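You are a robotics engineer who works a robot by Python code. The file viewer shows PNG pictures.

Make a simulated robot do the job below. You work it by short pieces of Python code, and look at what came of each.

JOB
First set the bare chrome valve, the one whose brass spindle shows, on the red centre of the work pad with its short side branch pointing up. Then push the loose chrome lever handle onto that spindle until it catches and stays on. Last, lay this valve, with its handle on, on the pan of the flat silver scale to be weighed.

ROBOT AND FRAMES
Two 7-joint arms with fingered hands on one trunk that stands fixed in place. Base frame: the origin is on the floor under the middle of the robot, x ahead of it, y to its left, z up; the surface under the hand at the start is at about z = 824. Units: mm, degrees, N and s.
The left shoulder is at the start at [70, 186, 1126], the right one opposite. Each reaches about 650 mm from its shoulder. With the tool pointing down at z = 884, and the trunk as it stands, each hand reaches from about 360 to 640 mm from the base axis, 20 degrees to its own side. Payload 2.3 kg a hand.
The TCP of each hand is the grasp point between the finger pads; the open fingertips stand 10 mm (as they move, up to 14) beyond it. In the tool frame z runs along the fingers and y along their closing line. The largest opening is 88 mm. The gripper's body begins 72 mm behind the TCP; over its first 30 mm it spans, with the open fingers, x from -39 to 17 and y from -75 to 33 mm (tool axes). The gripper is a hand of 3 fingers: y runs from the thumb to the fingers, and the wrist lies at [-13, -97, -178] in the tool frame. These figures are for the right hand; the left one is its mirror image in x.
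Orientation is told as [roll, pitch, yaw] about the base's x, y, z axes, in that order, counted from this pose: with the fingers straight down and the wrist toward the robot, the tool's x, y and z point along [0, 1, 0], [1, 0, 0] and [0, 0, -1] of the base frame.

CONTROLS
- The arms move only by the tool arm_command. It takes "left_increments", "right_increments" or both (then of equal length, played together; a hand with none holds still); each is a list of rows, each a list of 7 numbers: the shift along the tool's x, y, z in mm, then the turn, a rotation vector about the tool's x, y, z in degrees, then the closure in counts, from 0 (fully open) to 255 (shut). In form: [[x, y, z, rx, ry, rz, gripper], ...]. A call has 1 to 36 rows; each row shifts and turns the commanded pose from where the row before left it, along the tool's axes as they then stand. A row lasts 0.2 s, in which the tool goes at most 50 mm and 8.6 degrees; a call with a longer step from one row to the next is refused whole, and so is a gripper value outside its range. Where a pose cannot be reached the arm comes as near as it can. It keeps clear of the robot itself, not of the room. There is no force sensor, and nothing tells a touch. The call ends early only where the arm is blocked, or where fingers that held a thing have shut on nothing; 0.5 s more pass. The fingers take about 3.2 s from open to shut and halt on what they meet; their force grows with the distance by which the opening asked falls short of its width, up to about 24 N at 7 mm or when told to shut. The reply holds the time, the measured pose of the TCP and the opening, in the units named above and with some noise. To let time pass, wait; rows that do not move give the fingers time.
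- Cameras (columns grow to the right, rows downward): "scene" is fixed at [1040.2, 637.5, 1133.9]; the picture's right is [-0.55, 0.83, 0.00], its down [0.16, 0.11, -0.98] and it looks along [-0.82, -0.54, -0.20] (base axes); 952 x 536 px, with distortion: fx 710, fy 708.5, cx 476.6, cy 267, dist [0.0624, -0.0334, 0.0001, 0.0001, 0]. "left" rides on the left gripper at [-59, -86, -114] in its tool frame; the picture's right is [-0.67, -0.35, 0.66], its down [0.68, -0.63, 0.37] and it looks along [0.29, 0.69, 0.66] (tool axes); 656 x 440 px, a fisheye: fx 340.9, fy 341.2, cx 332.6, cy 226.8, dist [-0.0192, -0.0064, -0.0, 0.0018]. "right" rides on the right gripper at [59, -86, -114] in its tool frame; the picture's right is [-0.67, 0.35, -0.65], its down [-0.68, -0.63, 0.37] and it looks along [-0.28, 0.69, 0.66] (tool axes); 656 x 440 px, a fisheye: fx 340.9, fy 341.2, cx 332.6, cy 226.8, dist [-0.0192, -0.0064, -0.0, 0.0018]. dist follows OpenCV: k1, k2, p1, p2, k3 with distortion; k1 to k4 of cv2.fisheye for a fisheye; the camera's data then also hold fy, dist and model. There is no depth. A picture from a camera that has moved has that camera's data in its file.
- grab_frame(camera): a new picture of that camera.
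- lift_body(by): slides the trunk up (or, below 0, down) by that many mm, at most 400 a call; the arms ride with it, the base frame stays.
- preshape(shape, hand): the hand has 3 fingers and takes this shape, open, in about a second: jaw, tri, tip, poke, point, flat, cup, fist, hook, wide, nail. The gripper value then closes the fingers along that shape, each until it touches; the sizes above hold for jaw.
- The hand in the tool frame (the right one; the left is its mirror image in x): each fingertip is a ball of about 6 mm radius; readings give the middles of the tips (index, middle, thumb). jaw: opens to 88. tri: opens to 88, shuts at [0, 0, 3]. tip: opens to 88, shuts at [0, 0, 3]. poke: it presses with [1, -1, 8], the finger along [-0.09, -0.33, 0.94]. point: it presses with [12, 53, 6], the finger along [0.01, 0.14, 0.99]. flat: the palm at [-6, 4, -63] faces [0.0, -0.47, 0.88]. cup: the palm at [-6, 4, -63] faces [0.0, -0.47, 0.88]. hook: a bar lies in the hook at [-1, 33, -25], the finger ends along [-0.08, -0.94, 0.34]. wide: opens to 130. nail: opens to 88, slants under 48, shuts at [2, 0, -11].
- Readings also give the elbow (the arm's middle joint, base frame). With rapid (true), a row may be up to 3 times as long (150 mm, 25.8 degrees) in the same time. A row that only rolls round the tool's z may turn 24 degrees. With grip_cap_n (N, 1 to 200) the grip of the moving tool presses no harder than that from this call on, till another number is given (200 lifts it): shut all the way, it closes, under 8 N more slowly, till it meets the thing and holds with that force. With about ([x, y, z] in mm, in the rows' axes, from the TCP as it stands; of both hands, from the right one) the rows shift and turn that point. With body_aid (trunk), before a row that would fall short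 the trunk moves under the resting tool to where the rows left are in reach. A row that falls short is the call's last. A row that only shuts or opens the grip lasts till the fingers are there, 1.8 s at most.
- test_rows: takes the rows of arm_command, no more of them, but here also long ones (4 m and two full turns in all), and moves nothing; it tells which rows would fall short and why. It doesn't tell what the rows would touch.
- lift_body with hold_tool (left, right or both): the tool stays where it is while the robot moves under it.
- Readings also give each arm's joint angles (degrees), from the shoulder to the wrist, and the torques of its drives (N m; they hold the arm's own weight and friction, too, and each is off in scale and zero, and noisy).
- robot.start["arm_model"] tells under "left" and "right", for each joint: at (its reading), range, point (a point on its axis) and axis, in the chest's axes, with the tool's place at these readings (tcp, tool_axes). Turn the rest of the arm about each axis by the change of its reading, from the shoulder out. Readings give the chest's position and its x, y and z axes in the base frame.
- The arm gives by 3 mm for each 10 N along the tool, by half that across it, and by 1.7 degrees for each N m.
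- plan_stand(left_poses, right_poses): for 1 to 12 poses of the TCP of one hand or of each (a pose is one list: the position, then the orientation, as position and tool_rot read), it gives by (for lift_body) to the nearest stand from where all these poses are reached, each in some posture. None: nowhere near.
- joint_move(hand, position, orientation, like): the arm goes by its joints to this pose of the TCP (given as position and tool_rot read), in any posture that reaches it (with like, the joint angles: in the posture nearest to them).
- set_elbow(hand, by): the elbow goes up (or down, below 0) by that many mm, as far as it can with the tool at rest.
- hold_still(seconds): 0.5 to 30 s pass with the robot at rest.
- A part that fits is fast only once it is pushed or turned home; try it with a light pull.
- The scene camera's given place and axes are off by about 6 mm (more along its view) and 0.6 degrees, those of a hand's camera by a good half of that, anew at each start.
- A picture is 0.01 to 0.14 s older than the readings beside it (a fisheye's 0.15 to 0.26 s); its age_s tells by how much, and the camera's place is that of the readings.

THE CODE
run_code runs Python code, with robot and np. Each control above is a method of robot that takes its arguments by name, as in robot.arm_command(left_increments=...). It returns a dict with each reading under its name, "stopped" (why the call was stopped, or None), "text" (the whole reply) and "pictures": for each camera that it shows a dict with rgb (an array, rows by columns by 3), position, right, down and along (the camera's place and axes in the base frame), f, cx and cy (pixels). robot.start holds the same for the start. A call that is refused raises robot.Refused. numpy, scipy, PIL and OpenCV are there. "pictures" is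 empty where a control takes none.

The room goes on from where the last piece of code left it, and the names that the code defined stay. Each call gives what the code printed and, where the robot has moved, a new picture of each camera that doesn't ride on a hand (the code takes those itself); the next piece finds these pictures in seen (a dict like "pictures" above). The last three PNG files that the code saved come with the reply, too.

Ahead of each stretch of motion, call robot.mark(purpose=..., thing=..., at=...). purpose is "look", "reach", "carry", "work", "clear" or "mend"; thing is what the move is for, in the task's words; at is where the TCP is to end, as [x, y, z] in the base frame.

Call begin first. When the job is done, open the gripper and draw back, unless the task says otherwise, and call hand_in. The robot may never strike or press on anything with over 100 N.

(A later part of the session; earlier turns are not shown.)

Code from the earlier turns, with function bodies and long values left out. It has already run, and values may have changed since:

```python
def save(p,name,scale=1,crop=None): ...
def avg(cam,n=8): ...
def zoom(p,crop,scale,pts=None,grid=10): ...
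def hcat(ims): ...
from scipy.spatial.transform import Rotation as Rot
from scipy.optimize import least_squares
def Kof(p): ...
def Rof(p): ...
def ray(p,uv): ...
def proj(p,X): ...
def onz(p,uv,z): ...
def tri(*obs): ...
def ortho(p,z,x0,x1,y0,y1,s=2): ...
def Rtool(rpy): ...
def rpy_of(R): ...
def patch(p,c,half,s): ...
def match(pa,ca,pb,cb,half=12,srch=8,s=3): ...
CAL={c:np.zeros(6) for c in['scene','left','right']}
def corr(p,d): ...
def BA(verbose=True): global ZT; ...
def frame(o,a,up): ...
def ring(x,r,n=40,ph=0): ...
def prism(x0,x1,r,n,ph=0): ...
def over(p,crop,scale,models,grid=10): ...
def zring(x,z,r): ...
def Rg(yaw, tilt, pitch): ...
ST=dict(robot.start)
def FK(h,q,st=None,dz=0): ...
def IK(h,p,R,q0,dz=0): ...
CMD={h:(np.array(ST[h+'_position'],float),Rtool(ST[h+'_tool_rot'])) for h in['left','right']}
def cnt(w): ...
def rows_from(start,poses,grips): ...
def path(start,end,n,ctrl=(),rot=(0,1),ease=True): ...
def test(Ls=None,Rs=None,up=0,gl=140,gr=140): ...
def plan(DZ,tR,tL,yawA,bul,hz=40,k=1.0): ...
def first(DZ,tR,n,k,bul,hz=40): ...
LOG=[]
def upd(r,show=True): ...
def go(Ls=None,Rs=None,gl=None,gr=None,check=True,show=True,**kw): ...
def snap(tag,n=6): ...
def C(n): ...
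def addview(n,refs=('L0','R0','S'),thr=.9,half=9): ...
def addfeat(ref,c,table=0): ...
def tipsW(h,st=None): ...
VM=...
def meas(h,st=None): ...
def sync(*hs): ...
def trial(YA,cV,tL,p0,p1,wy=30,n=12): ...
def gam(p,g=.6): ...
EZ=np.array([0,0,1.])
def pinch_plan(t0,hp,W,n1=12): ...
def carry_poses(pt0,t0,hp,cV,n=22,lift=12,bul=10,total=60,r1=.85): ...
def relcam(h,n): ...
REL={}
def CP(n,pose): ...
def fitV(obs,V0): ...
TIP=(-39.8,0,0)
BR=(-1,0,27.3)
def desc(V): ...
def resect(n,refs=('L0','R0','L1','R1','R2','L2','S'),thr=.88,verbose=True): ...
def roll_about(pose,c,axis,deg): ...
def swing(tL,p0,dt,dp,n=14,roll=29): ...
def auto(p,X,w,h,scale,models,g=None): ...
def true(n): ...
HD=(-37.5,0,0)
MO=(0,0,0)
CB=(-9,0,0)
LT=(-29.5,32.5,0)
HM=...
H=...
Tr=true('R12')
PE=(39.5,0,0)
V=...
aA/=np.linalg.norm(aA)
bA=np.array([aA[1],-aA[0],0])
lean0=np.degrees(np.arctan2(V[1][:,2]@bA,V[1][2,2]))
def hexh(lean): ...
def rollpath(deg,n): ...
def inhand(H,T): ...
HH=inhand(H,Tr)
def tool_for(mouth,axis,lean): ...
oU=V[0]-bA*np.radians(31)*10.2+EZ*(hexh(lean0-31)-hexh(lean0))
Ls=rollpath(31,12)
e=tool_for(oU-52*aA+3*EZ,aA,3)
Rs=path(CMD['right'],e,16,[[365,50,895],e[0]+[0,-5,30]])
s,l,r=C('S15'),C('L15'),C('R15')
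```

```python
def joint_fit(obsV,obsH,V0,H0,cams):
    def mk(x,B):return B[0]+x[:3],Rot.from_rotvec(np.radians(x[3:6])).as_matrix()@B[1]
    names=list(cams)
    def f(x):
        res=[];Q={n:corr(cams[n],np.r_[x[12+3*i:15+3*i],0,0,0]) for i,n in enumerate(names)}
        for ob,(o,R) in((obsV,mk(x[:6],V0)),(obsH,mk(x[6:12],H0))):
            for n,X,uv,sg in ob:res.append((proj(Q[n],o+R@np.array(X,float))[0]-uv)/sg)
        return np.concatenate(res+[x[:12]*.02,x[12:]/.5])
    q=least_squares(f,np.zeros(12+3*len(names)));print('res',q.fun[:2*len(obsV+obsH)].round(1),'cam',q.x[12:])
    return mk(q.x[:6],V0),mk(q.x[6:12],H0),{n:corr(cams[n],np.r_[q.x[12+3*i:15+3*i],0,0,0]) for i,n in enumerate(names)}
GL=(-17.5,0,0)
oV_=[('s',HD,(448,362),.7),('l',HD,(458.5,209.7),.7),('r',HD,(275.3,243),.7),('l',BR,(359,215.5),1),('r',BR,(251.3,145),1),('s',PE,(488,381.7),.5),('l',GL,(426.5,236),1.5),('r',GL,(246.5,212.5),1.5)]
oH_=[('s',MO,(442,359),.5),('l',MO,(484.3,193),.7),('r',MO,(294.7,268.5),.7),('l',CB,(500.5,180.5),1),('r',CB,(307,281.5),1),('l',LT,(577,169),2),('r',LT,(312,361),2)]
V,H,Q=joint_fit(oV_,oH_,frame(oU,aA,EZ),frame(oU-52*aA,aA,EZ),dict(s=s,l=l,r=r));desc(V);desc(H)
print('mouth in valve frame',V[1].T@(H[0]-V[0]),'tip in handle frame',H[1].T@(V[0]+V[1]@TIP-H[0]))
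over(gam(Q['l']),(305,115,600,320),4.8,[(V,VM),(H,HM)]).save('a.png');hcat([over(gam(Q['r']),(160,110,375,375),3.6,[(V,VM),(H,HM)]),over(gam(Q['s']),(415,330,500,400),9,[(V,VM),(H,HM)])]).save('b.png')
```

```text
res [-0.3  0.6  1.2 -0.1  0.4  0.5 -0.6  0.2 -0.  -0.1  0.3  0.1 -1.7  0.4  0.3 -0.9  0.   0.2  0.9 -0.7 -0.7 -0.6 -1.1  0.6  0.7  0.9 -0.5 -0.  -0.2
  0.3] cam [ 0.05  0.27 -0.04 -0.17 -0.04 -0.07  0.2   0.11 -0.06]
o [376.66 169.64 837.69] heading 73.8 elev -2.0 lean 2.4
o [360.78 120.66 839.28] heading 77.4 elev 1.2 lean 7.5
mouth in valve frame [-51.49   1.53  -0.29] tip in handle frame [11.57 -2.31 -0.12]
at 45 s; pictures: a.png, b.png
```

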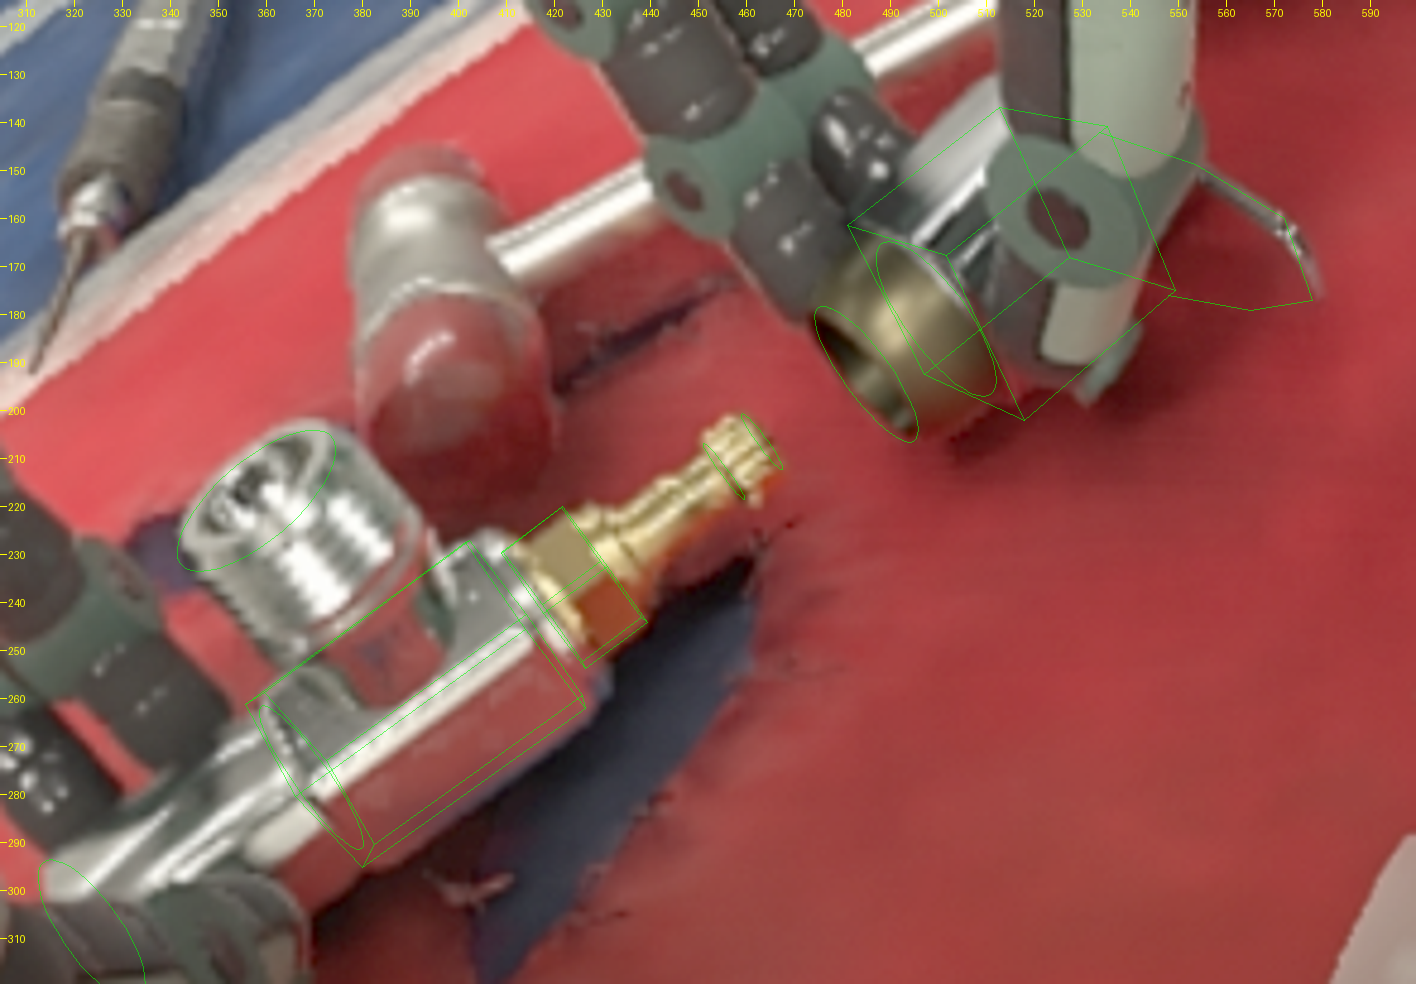

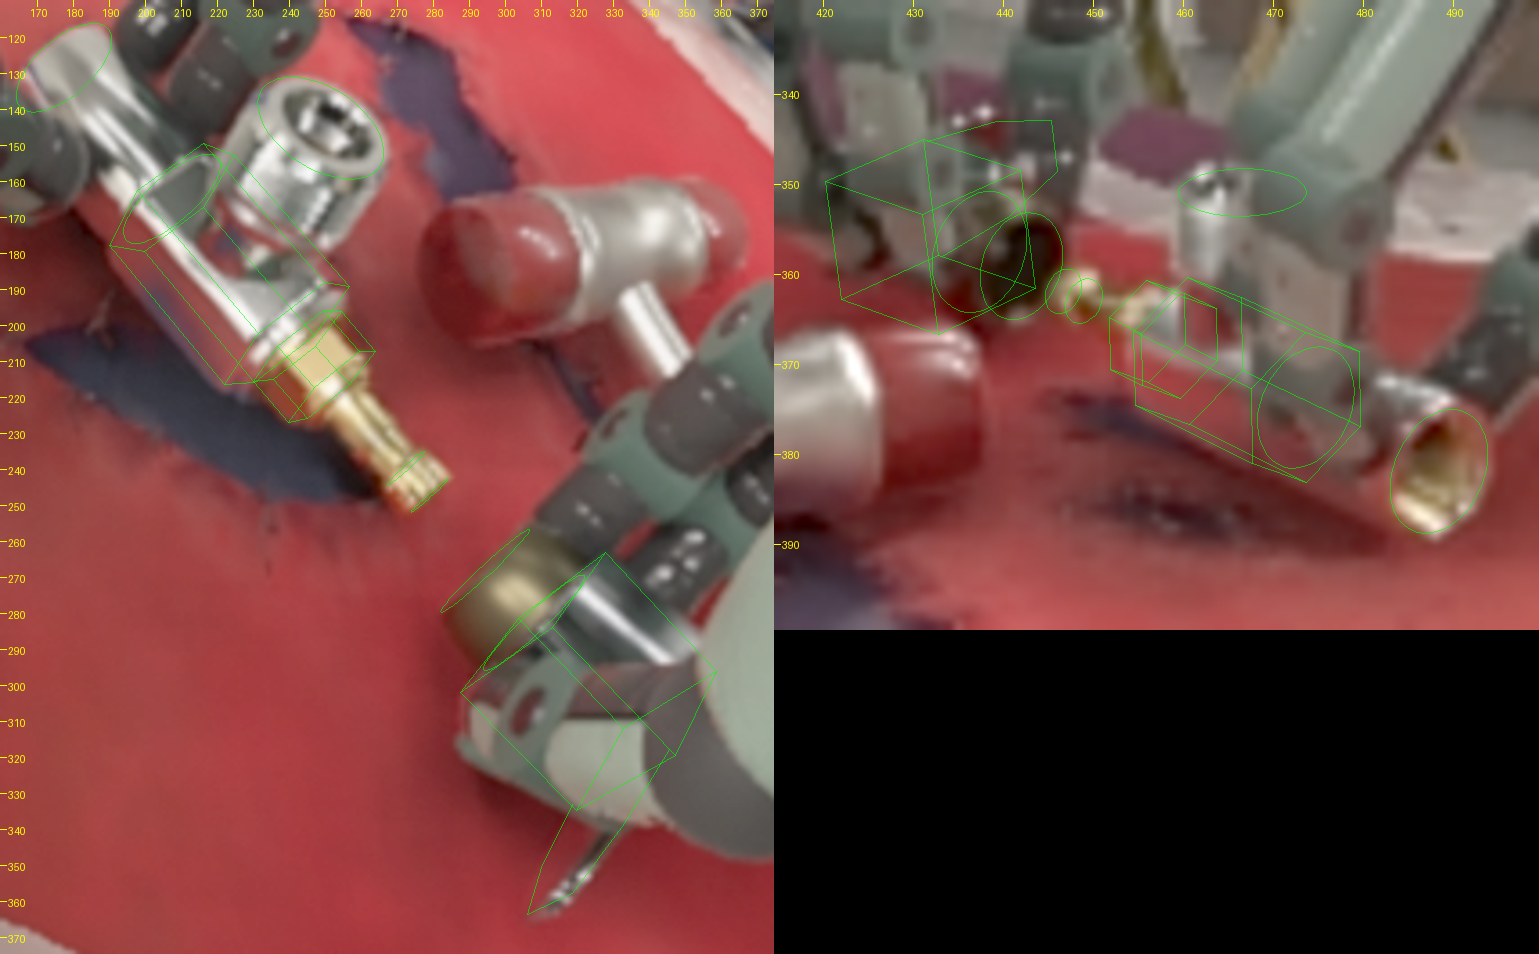

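```python
HH=inhand(H,CMD['right']);aS=V[1][:,0].copy();oS=V[0].copy();V15,H15=V,H
def at(x,lean=4):return tool_for(oS+x*aS,aS,lean)
Rs=path(CMD['right'],at(-44),3,ease=False)+[at(x) for x in np.arange(-42,-23,2.)]
robot.mark(purpose='work',thing='push the lever handle onto the brass spindle',at=[float(v) for v in at(-14)[0]])
go(None,Rs+Rs[-1:]*2)
def look(tag):
    global s,l,r,Hn
    snap(tag,3);resect('L'+tag);resect('R'+tag)
    s,l,r=C('S'+tag),C('L'+tag),C('R'+tag);print(true('L'+tag)[0]-CMD['left'][0],true('R'+tag)[0]-CMD['right'][0])
    Hn=(CMD['right'][0]+CMD['right'][1]@HH[0],CMD['right'][1]@HH[1])
    m=[(V,VM),(Hn,HM[:2])]
    hcat([over(gam(l),(300,130,570,350),3.3,m),over(gam(r),(190,130,380,375),3.2,m)]).save('a.png')
    hcat([zoom(gam(l),(340,150,550,300),4),zoom(gam(s),(415,330,505,400),8)]).save('b.png')
look('16')
```

```text
t 48.1 stopped None chest [3.3, 2.4, 1072.6]
left [380.5, 197.2, 841.2] [-12.2, -20.5, -13.2] w 19.5 err [3.22 0.91 1.29] [ 0.94  3.86 -0.07] 
   q [5.2, 83.5, 146.6, 132.7, -164.7, -27.1, 72.9] tq [2.02, 3.14, 1.38, 1.11, 0.09, 0.03, -0.07] 
   tips [[-4.9, 13.3, 2.1], [10.5, 14.0, 2.2], [0.3, -12.1, 1.6]]
right [365.3, 136.7, 846.3] [3.3, -8.9, -5.1] w 13.4 err [-0.68  1.23  0.96] [0.07 0.23 0.29] 
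   q [93.1, -22.9, 71.3, 84.7, -128.6, -88.6, 120.9] tq [4.97, -0.44, 2.37, -0.51, -0.36, 0.0, 0.05] 
   tips [[5.9, 9.3, 2.6], [-9.9, 14.1, 4.1], [0.9, -12.8, 2.0]]
{"right joints allow a turn about the tool's z of": [0.0, -80.0]}
L16 7 [-0.43 -0.49  0.42 -0.09 -0.06 -0.06] rms px 0.7505289319695905
R16 1 [-0.48  0.6  -0.35 -0.01 -0.02 -0.02] rms px 0.04466047945188079
[ 2.   -0.91  1.6 ] [0.81 0.32 0.91]
at 48 s; pictures: scene, a.png, b.png
```

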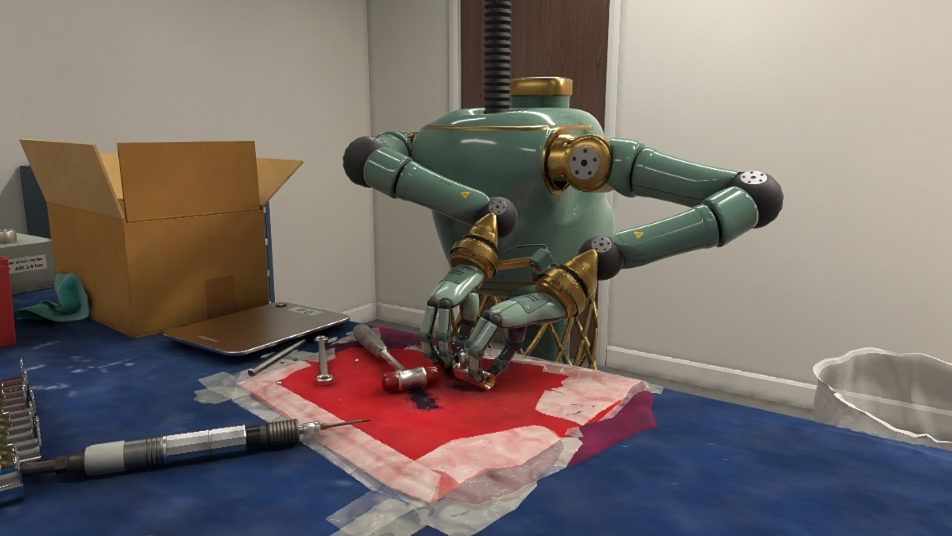

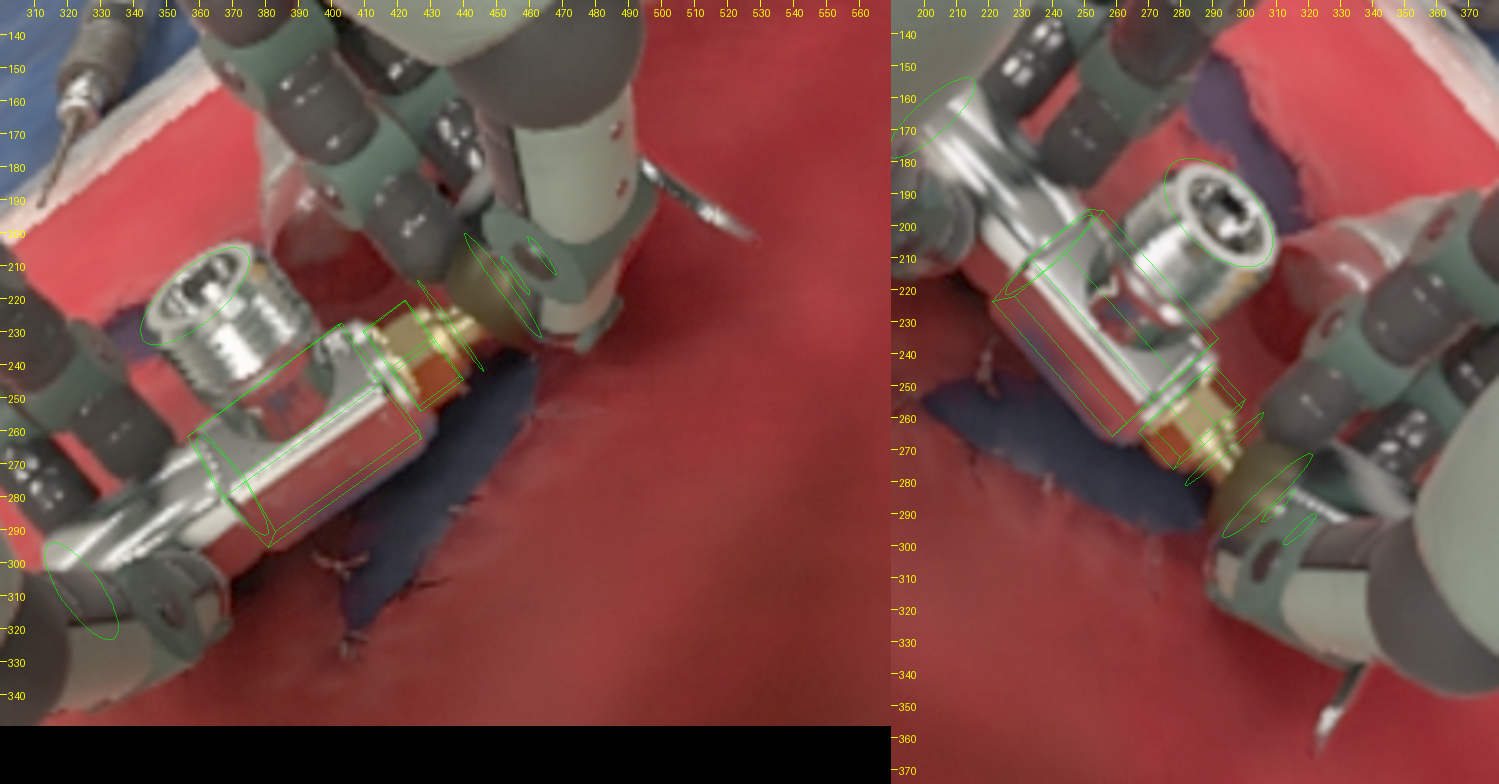

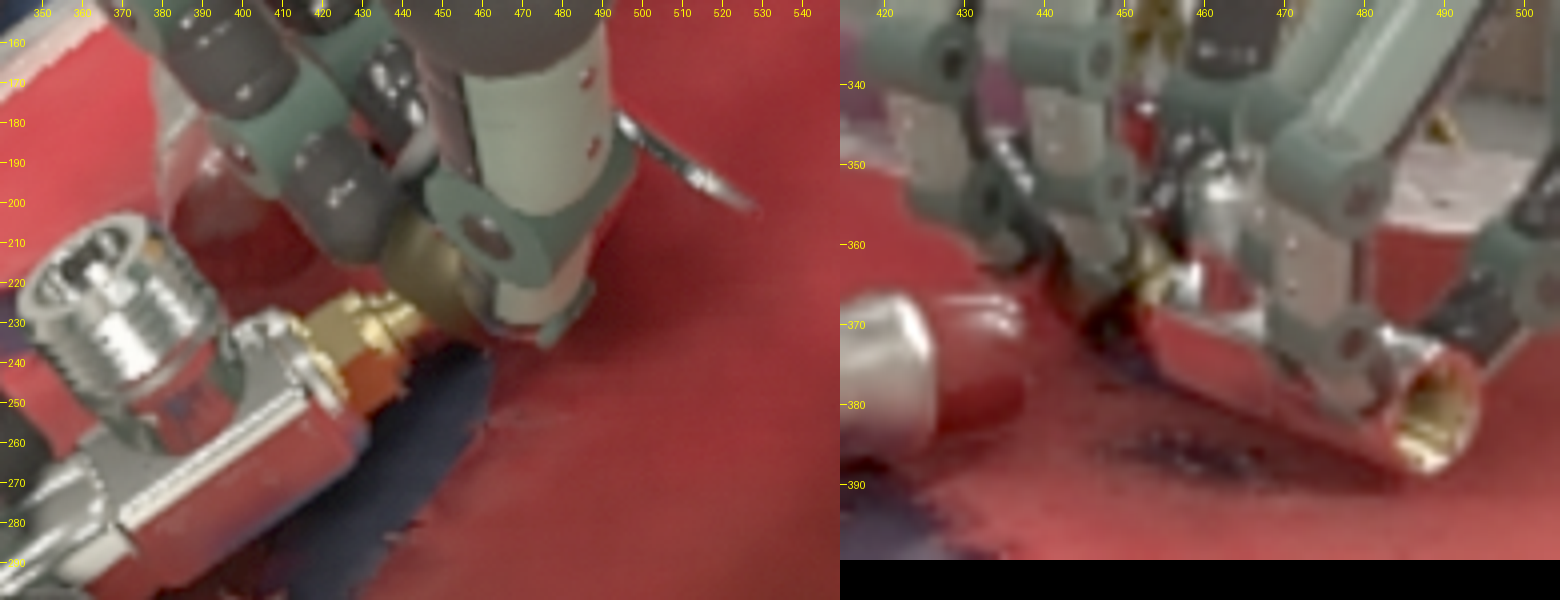

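```python
zoom(gam(l,.5),(395,165,540,270),9).save('a.png');zoom(gam(r,.5),(255,230,360,370),8).save('b.png');zoom(gam(s,.5),(420,335,475,385),18).save('c.png')
for q in LOG[-4:]:print(q['t'],q['right_joint torques'],q['left_joint torques'])
```

```text
39.8 [4.73, 0.64, 1.18, -1.63, -0.18, -0.22, 0.02] [4.14, -0.27, 2.63, 0.26, -0.01, 0.22, -0.04]
40.6 [4.85, 1.06, 1.18, -1.48, -0.22, -0.22, 0.04] [4.16, -0.47, 2.72, 0.44, -0.01, 0.21, 0.01]
44.6 [5.23, 1.33, 2.05, -1.01, -0.35, -0.24, 0.04] [2.69, 3.79, 2.17, 0.81, -0.13, -0.01, -0.03]
48.1 [4.97, -0.44, 2.37, -0.51, -0.36, 0.0, 0.05] [2.02, 3.14, 1.38, 1.11, 0.09, 0.03, -0.07]
at 48 s; pictures: a.png, b.png, c.png
```

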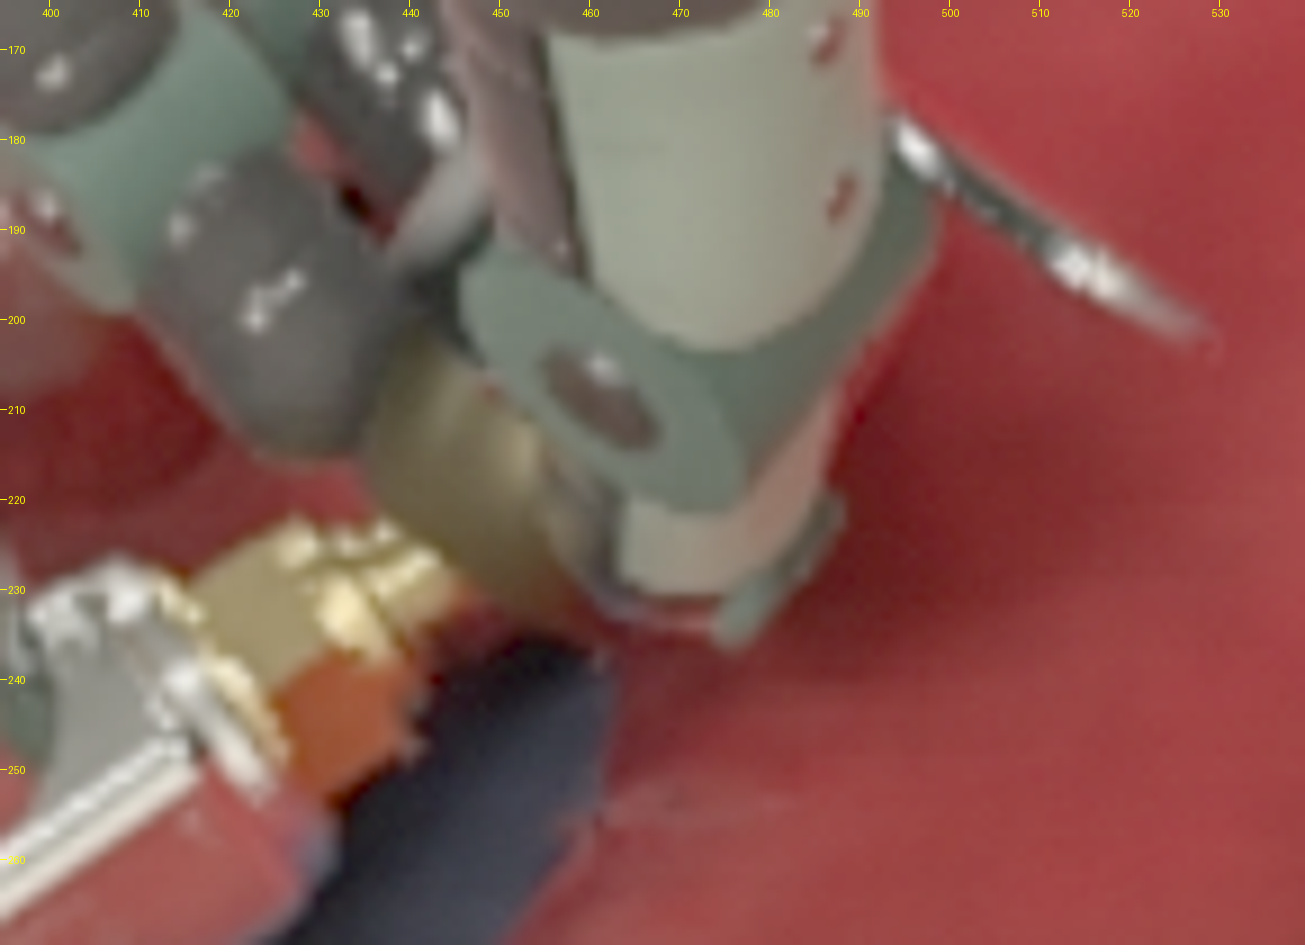

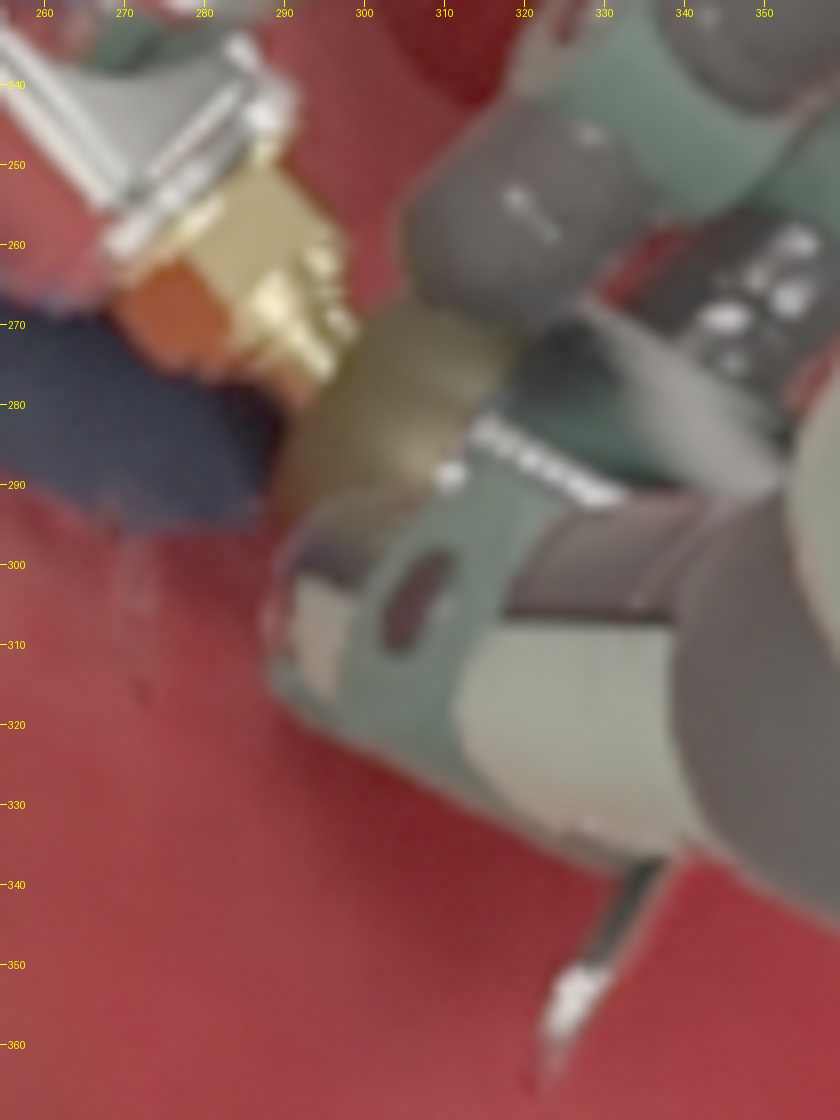

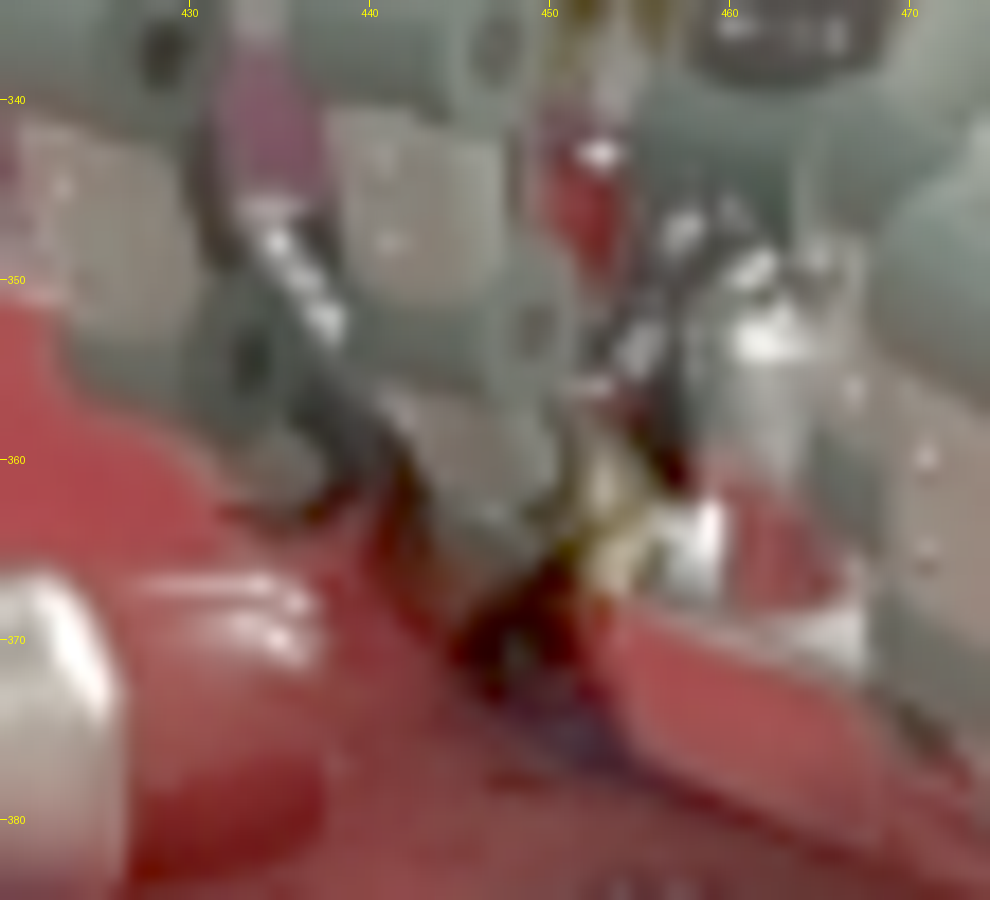

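```python
oV_=[('l',BR,(360,215.5),1),('r',BR,(294,196),1),('s',PE,(488.7,381.7),.5),('l',GL,(426,237.5),1.5),('r',GL,(283.5,262.5),1.5),('s',GL,(456,366.5),1.5)]
oH_=[('s',MO,(449,367),1.5),('l',MO,(446,227),1.5),('r',MO,(297,280),1.5),('r',CB,(309,287.5),2),('l',LT,(527,201),2),('r',LT,(324,359),2),('r',(-9,-8.5,8.5),(327,267.5),1.5),('l',(-9,-8.5,8.5),(437,194),2),('s',(-30,-8.5,8.5),(434,346.5),1.5)]
V,H,Q=joint_fit(oV_,oH_,V15,Hn,dict(s=s,l=l,r=r));desc(V);desc(H)
print('mouth in valve frame',V[1].T@(H[0]-V[0]),'tip in handle frame',H[1].T@(V[0]+V[1]@TIP-H[0]))
Tr=true('R16');print('tips in handle frame',(Tr[0]+np.array(ST['right_fingertips'])@Tr[1].T-H[0])@H[1])
over(gam(Q['l']),(335,150,560,300),6,[(V,VM),(H,HM)]).save('a.png');hcat([over(gam(Q['r']),(220,170,375,375),4.4,[(V,VM),(H,HM)]),over(gam(Q['s']),(415,330,500,400),10,[(V,VM),(H,HM)])]).save('b.png')
```

```text
res [-0.2  0.4  0.6  0.4  0.1  0.2  0.4 -0.4 -0.2 -0.8  1.2  0.1  1.3  0.4  0.6 -0.5 -0.3 -0.7  2.1  0.7 -1.  -0.2 -0.6  1.4 -0.4 -0.7 -0.   0.4 -0.
  1.3] cam [ 0.36  0.32 -0.03 -0.04 -0.07  0.09  0.42  0.07 -0.03]
o [375.17 169.25 837.56] heading 74.8 elev -3.1 lean 6.3
o [369.98 141.6  834.99] heading 73.6 elev -24.7 lean -0.7
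mouth in valve frame [-27.87  -2.66  -3.8 ] tip in handle frame [-12.63   2.    -0.62]
tips in handle frame [[ -3.21  -6.9    9.98]
 [-15.62 -14.84   2.38]
 [-10.19  13.69   3.55]]
at 48 s; pictures: a.png, b.png
```

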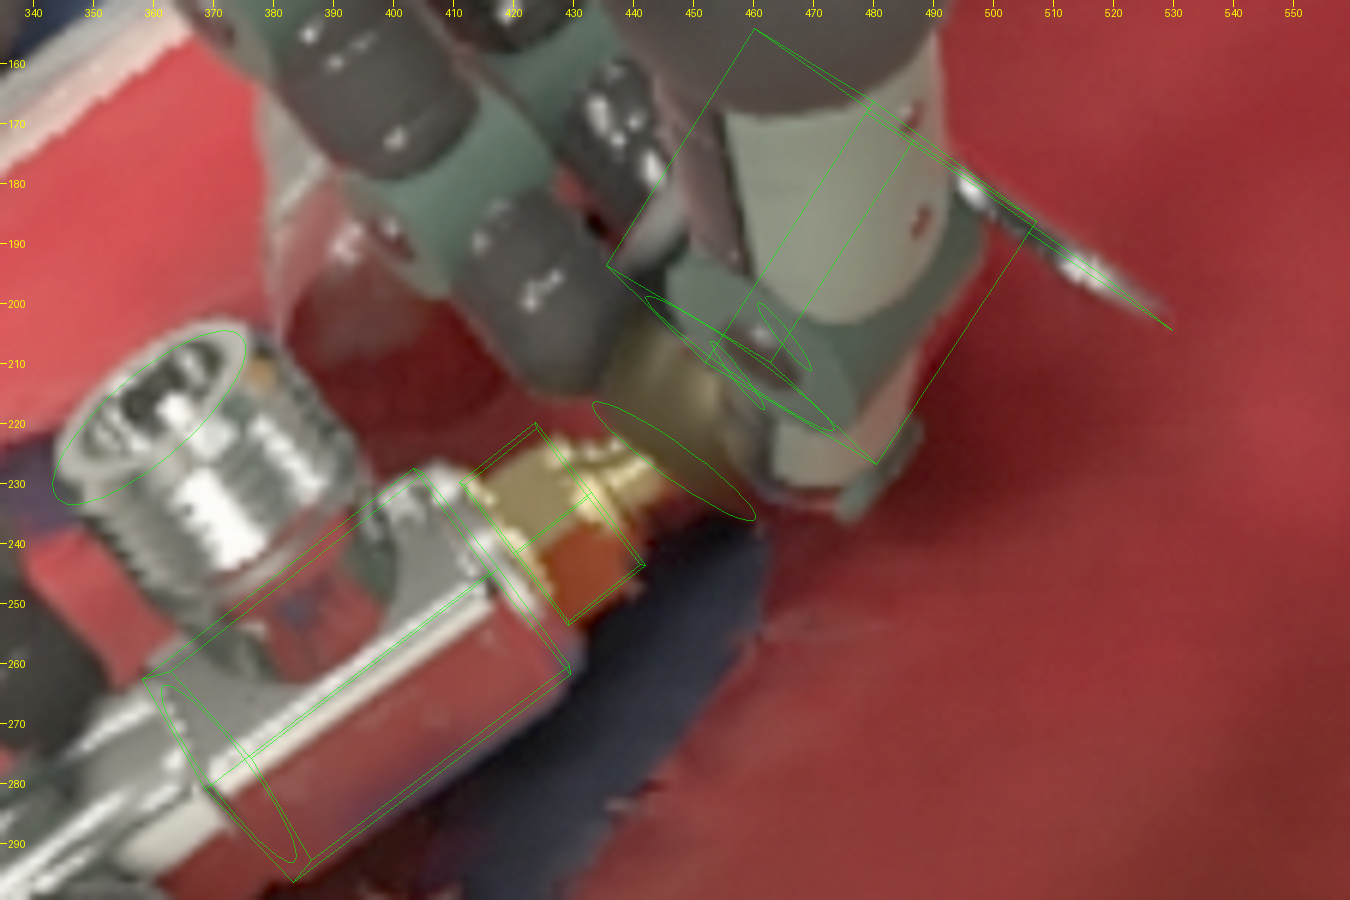

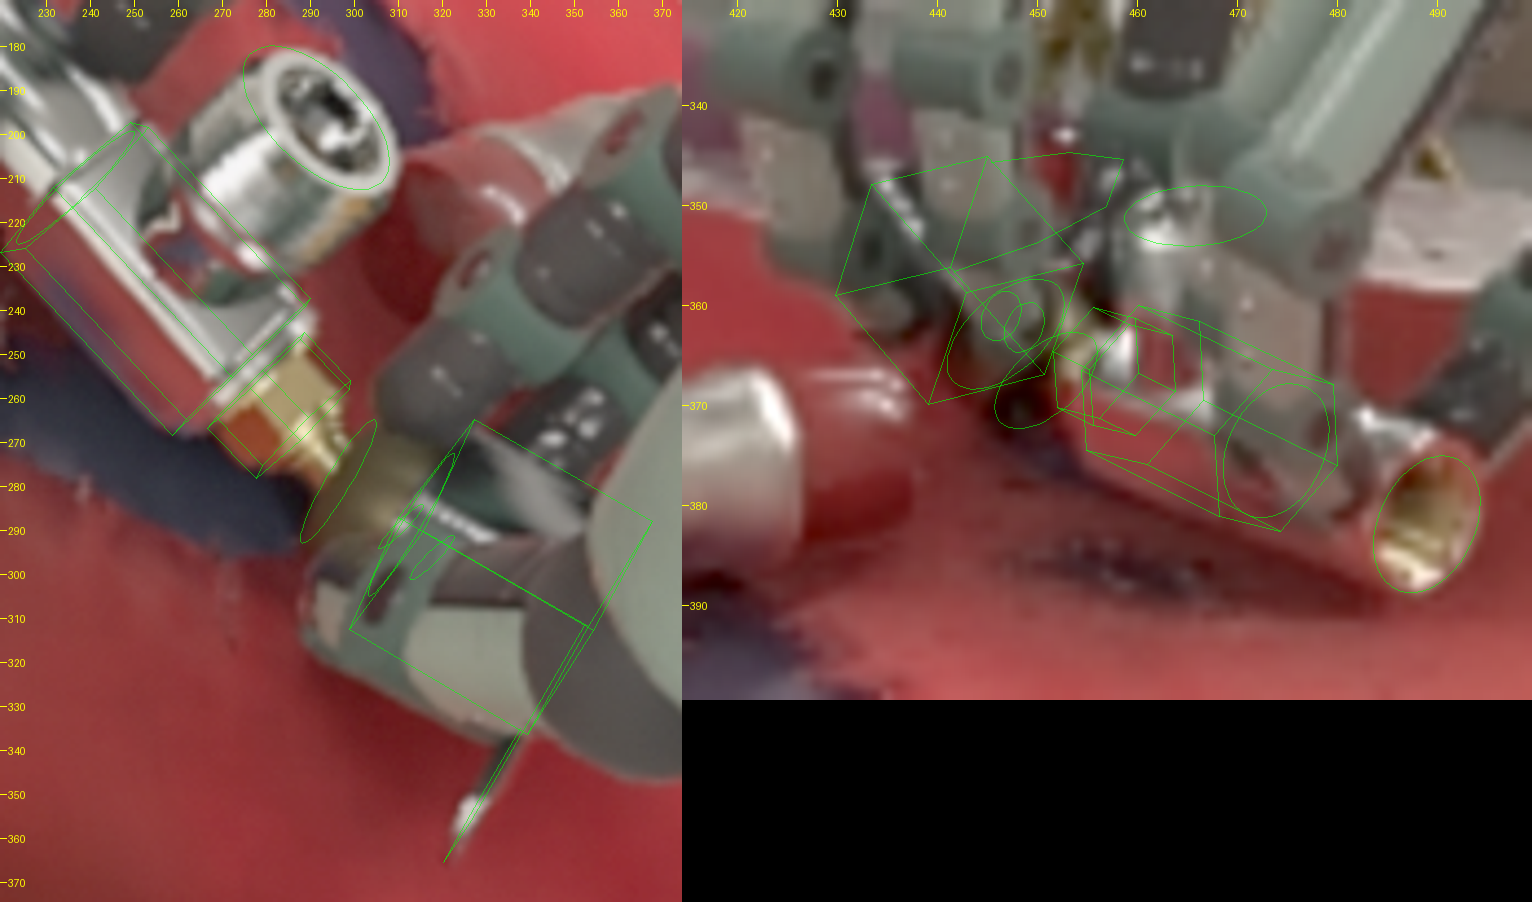

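```python
aA=np.array([np.cos(np.radians(74.3)),np.sin(np.radians(74.3)),0]);bA=np.array([aA[1],-aA[0],0])
oS=np.array([376.0,169.5,837.6])
RR2=Rg(-12,-9,-4)
c=oS-46.5*aA;c[2]=838.0;e=(c-2.8*RR2[:,2],RR2);print(e[0],CMD['right'][0])
Rs=[CMD['right']]*2+path(CMD['right'],e,4)+[e]*2
print(test(None,Rs+[(e[0]+x*aA,RR2) for x in(5,10,15,20,25)],gr=180))
robot.mark(purpose='mend',thing='lever handle, gripped anew by its flat hub',at=[float(v) for v in e[0]])
go(None,Rs,None,[cnt(24),cnt(34)]+[cnt(34)]*6)
V=V15;look('17')
```

```text
[363.14 124.35 840.76] [365.98 135.47 845.34]
every row is in reach
t 50.6 stopped None chest [3.9, 3.1, 1072.5]
left [380.6, 197.3, 841.0] [-12.2, -20.5, -13.1] w 19.5 err [3.32 1.01 1.09] [0.94 3.86 0.03] 
   q [5.2, 83.5, 146.6, 132.9, -164.8, -27.3, 73.0] tq [2.25, 3.14, 1.69, 1.11, 0.05, 0.06, -0.05] 
   tips [[-4.9, 13.3, 2.1], [10.5, 14.0, 2.2], [0.3, -12.1, 1.6]]
right [362.3, 124.5, 841.3] [9.1, -4.1, -12.1] w 34.8 err [-0.84  0.15  0.54] [ 0.08 -0.12 -0.09] 
   q [91.6, -17.9, 73.0, 89.5, -127.9, -88.6, 128.7] tq [5.4, -0.64, 2.37, -0.55, -0.35, -0.16, -0.02] 
   tips [[4.9, 23.0, 3.6], [-9.2, 23.3, 2.8], [0.4, -22.3, 2.2]]
{"right joints allow a turn about the tool's z of": [20.0, -150.0]}
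L17 5 [-0.21 -0.62  0.58 -0.07 -0.1  -0.07] rms px 0.8722279136729805
R17 1 [-0.46 -1.35 -0.97  0.11 -0.05  0.01] rms px 0.16140154457891123
[ 2.21 -0.95  1.38] [1.11 2.79 1.31]
at 51 s; pictures: scene, a.png, b.png
```

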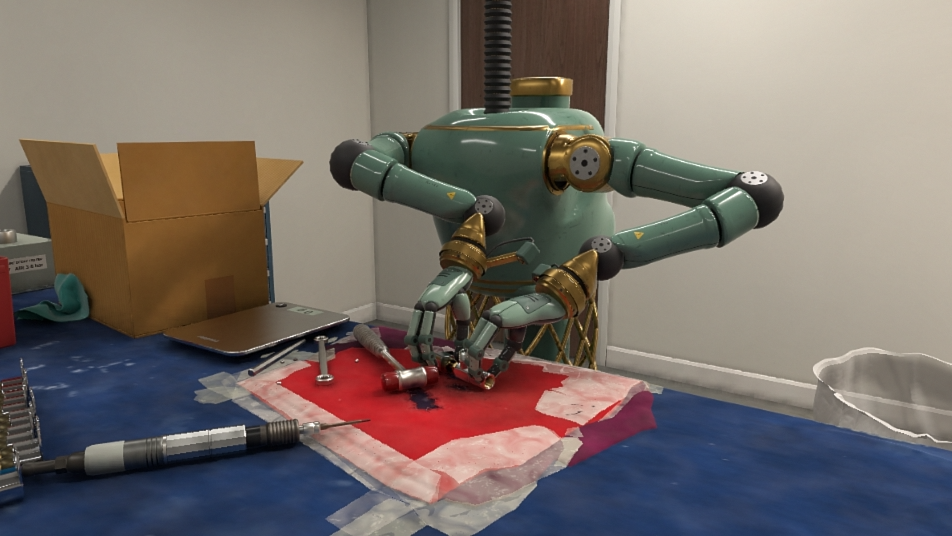

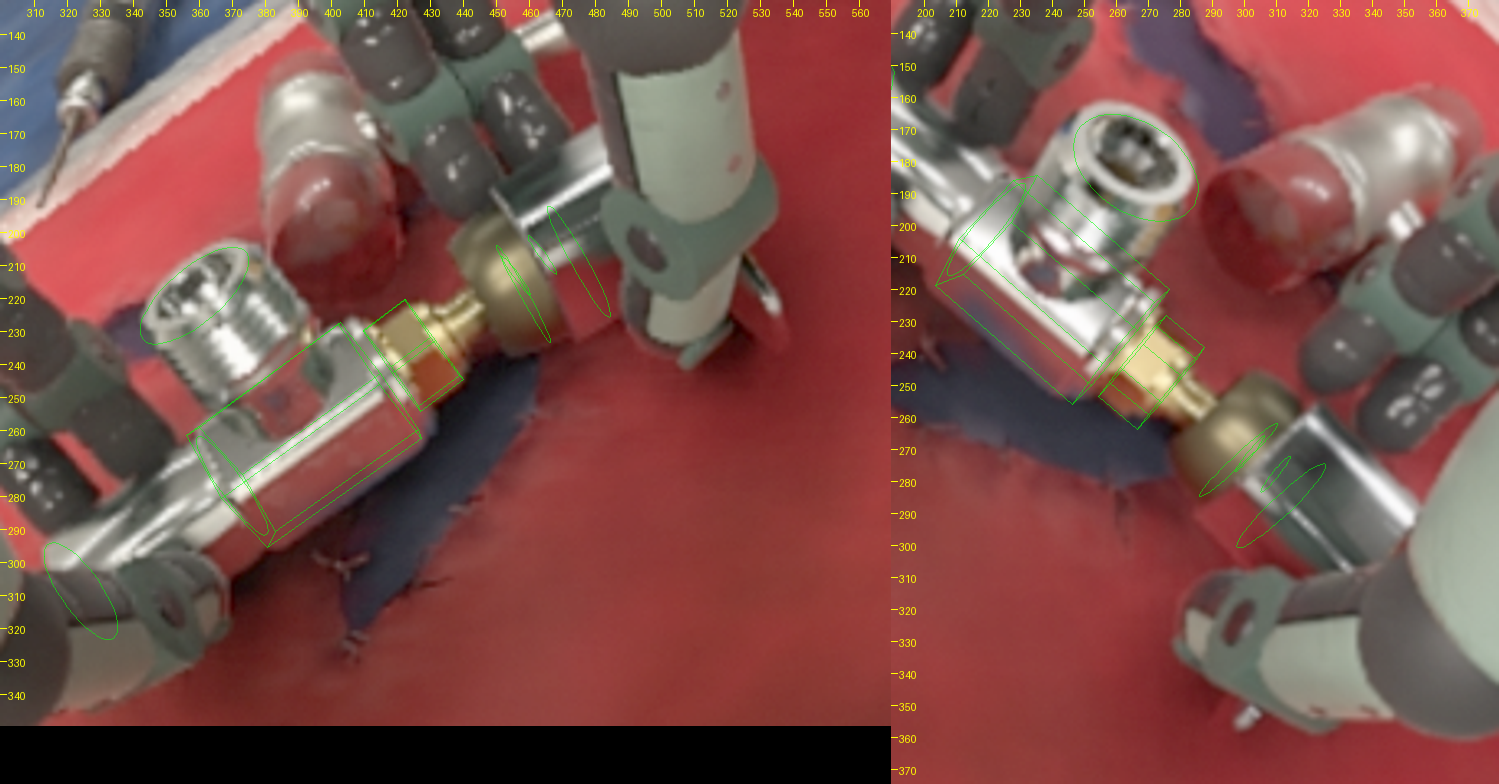

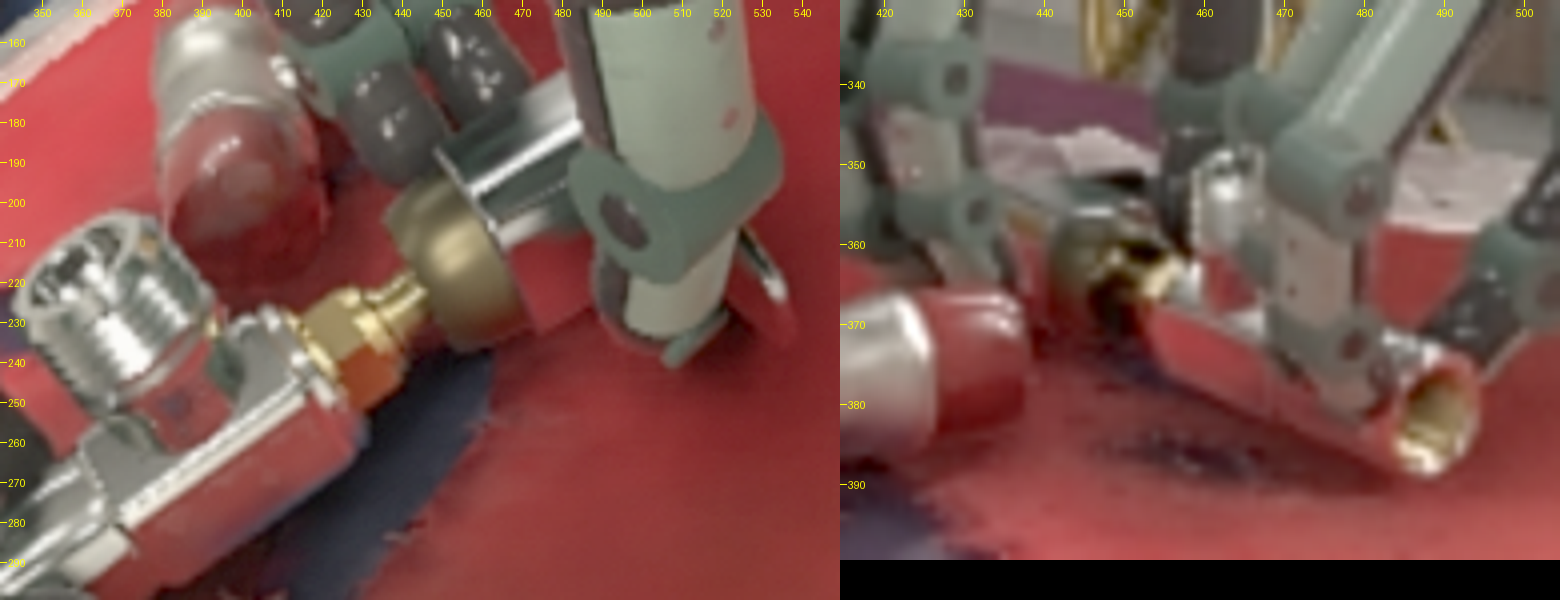

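```python
def joint_fit(obsV,obsH,V0,H0,cams,sig=dict(s=.2,l=.4,r=1.5),wV=.02):
    def mk(x,B):return B[0]+x[:3],Rot.from_rotvec(np.radians(x[3:6])).as_matrix()@B[1]
    names=list(cams);sg_=np.repeat([sig[n] for n in names],3)
    def f(x):
        res=[];Q={n:corr(cams[n],np.r_[x[12+3*i:15+3*i],0,0,0]) for i,n in enumerate(names)}
        for ob,(o,R) in((obsV,mk(x[:6],V0)),(obsH,mk(x[6:12],H0))):
            for n,X,uv,sg in ob:res.append((proj(Q[n],o+R@np.array(X,float))[0]-uv)/sg)
        return np.concatenate(res+[x[:6]*wV,x[6:12]*.02,x[12:]/sg_])
    q=least_squares(f,np.zeros(12+3*len(names)));print('res',q.fun[:2*len(obsV+obsH)].round(1),'cam',q.x[12:])
    return mk(q.x[:6],V0),mk(q.x[6:12],H0),{n:corr(cams[n],np.r_[q.x[12+3*i:15+3*i],0,0,0]) for i,n in enumerate(names)}
def tcp_of(p,h):
    d=CAL[h];R=Rof(p)@Rot.from_rotvec(np.radians(d[3:])).as_matrix().T;pos=p['position']-R@d[:3];Rt=R@REL[h][1].T;return pos-Rt@REL[h][0],Rt
oV_=[('l',BR,(359.5,215.5),1),('r',BR,(266,176),1),('s',PE,(488.5,381.7),.5),('l',GL,(426.5,236.5),1.5),('r',GL,(271,244.5),1.5)]
oH_=[('s',MO,(450,365.3),1),('l',MO,(445,221),1.5),('r',MO,(290,255.5),1),('l',CB,(459.5,212),1.5),('r',CB,(303,266),1.5),('l',LT,(535,229),2),('r',LT,(301,356),2),('r',(-9,-8.5,8.5),(322,252.5),1.5),('l',(-9,-8.5,8.5),(448,186),1.5),('r',(-30,-8.5,8.5),(355.5,284),2)]
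V,H,Q=joint_fit(oV_,oH_,V15,frame(oS-29*aA,aA,EZ),dict(s=s,l=l,r=r),wV=1.5);desc(V);desc(H)
print('mouth in valve frame',V[1].T@(H[0]-V[0]),'tip in handle frame',H[1].T@(V[0]+V[1]@TIP-H[0]))
Tr=tcp_of(Q['r'],'right');print(Tr[0]-CMD['right'][0]);print('tips in handle frame',(Tr[0]+np.array(ST['right_fingertips'])@Tr[1].T-H[0])@H[1])
over(gam(Q['l']),(335,150,560,300),6,[(V,VM),(H,HM)]).save('a.png');hcat([over(gam(Q['r']),(220,150,375,375),4.4,[(V,VM),(H,HM)]),over(gam(Q['s']),(415,330,500,400),10,[(V,VM),(H,HM)])]).save('b.png')
```

```text
res [ 0.   0.2  0.7  1.  -0.3  0.2 -0.7 -0.1 -1.3 -1.4  0.4  0.6 -1.  -0.3  0.1 -0.2  0.3 -0.8  0.6  2.2  1.3 -0.4 -1.  -0.8  1.  -0.6 -0.8  1.4 -0.7
 -0.4] cam [-0.01  0.03 -0.   -0.26  0.02  0.04  0.79  1.74  1.37]
o [376.21 169.49 837.95] heading 73.8 elev -2.4 lean 2.5
o [371.36 141.35 837.75] heading 73.7 elev 6.8 lean -8.3
mouth in valve frame [-28.35  -3.23  -1.24] tip in handle frame [-11.09   2.67   3.6 ]
[ 0.91  0.86 -0.01]
tips in handle frame [[-10.18 -20.41   0.11]
 [-24.24 -21.85   0.16]
 [-18.37  24.13   5.03]]
at 51 s; pictures: a.png, b.png
```

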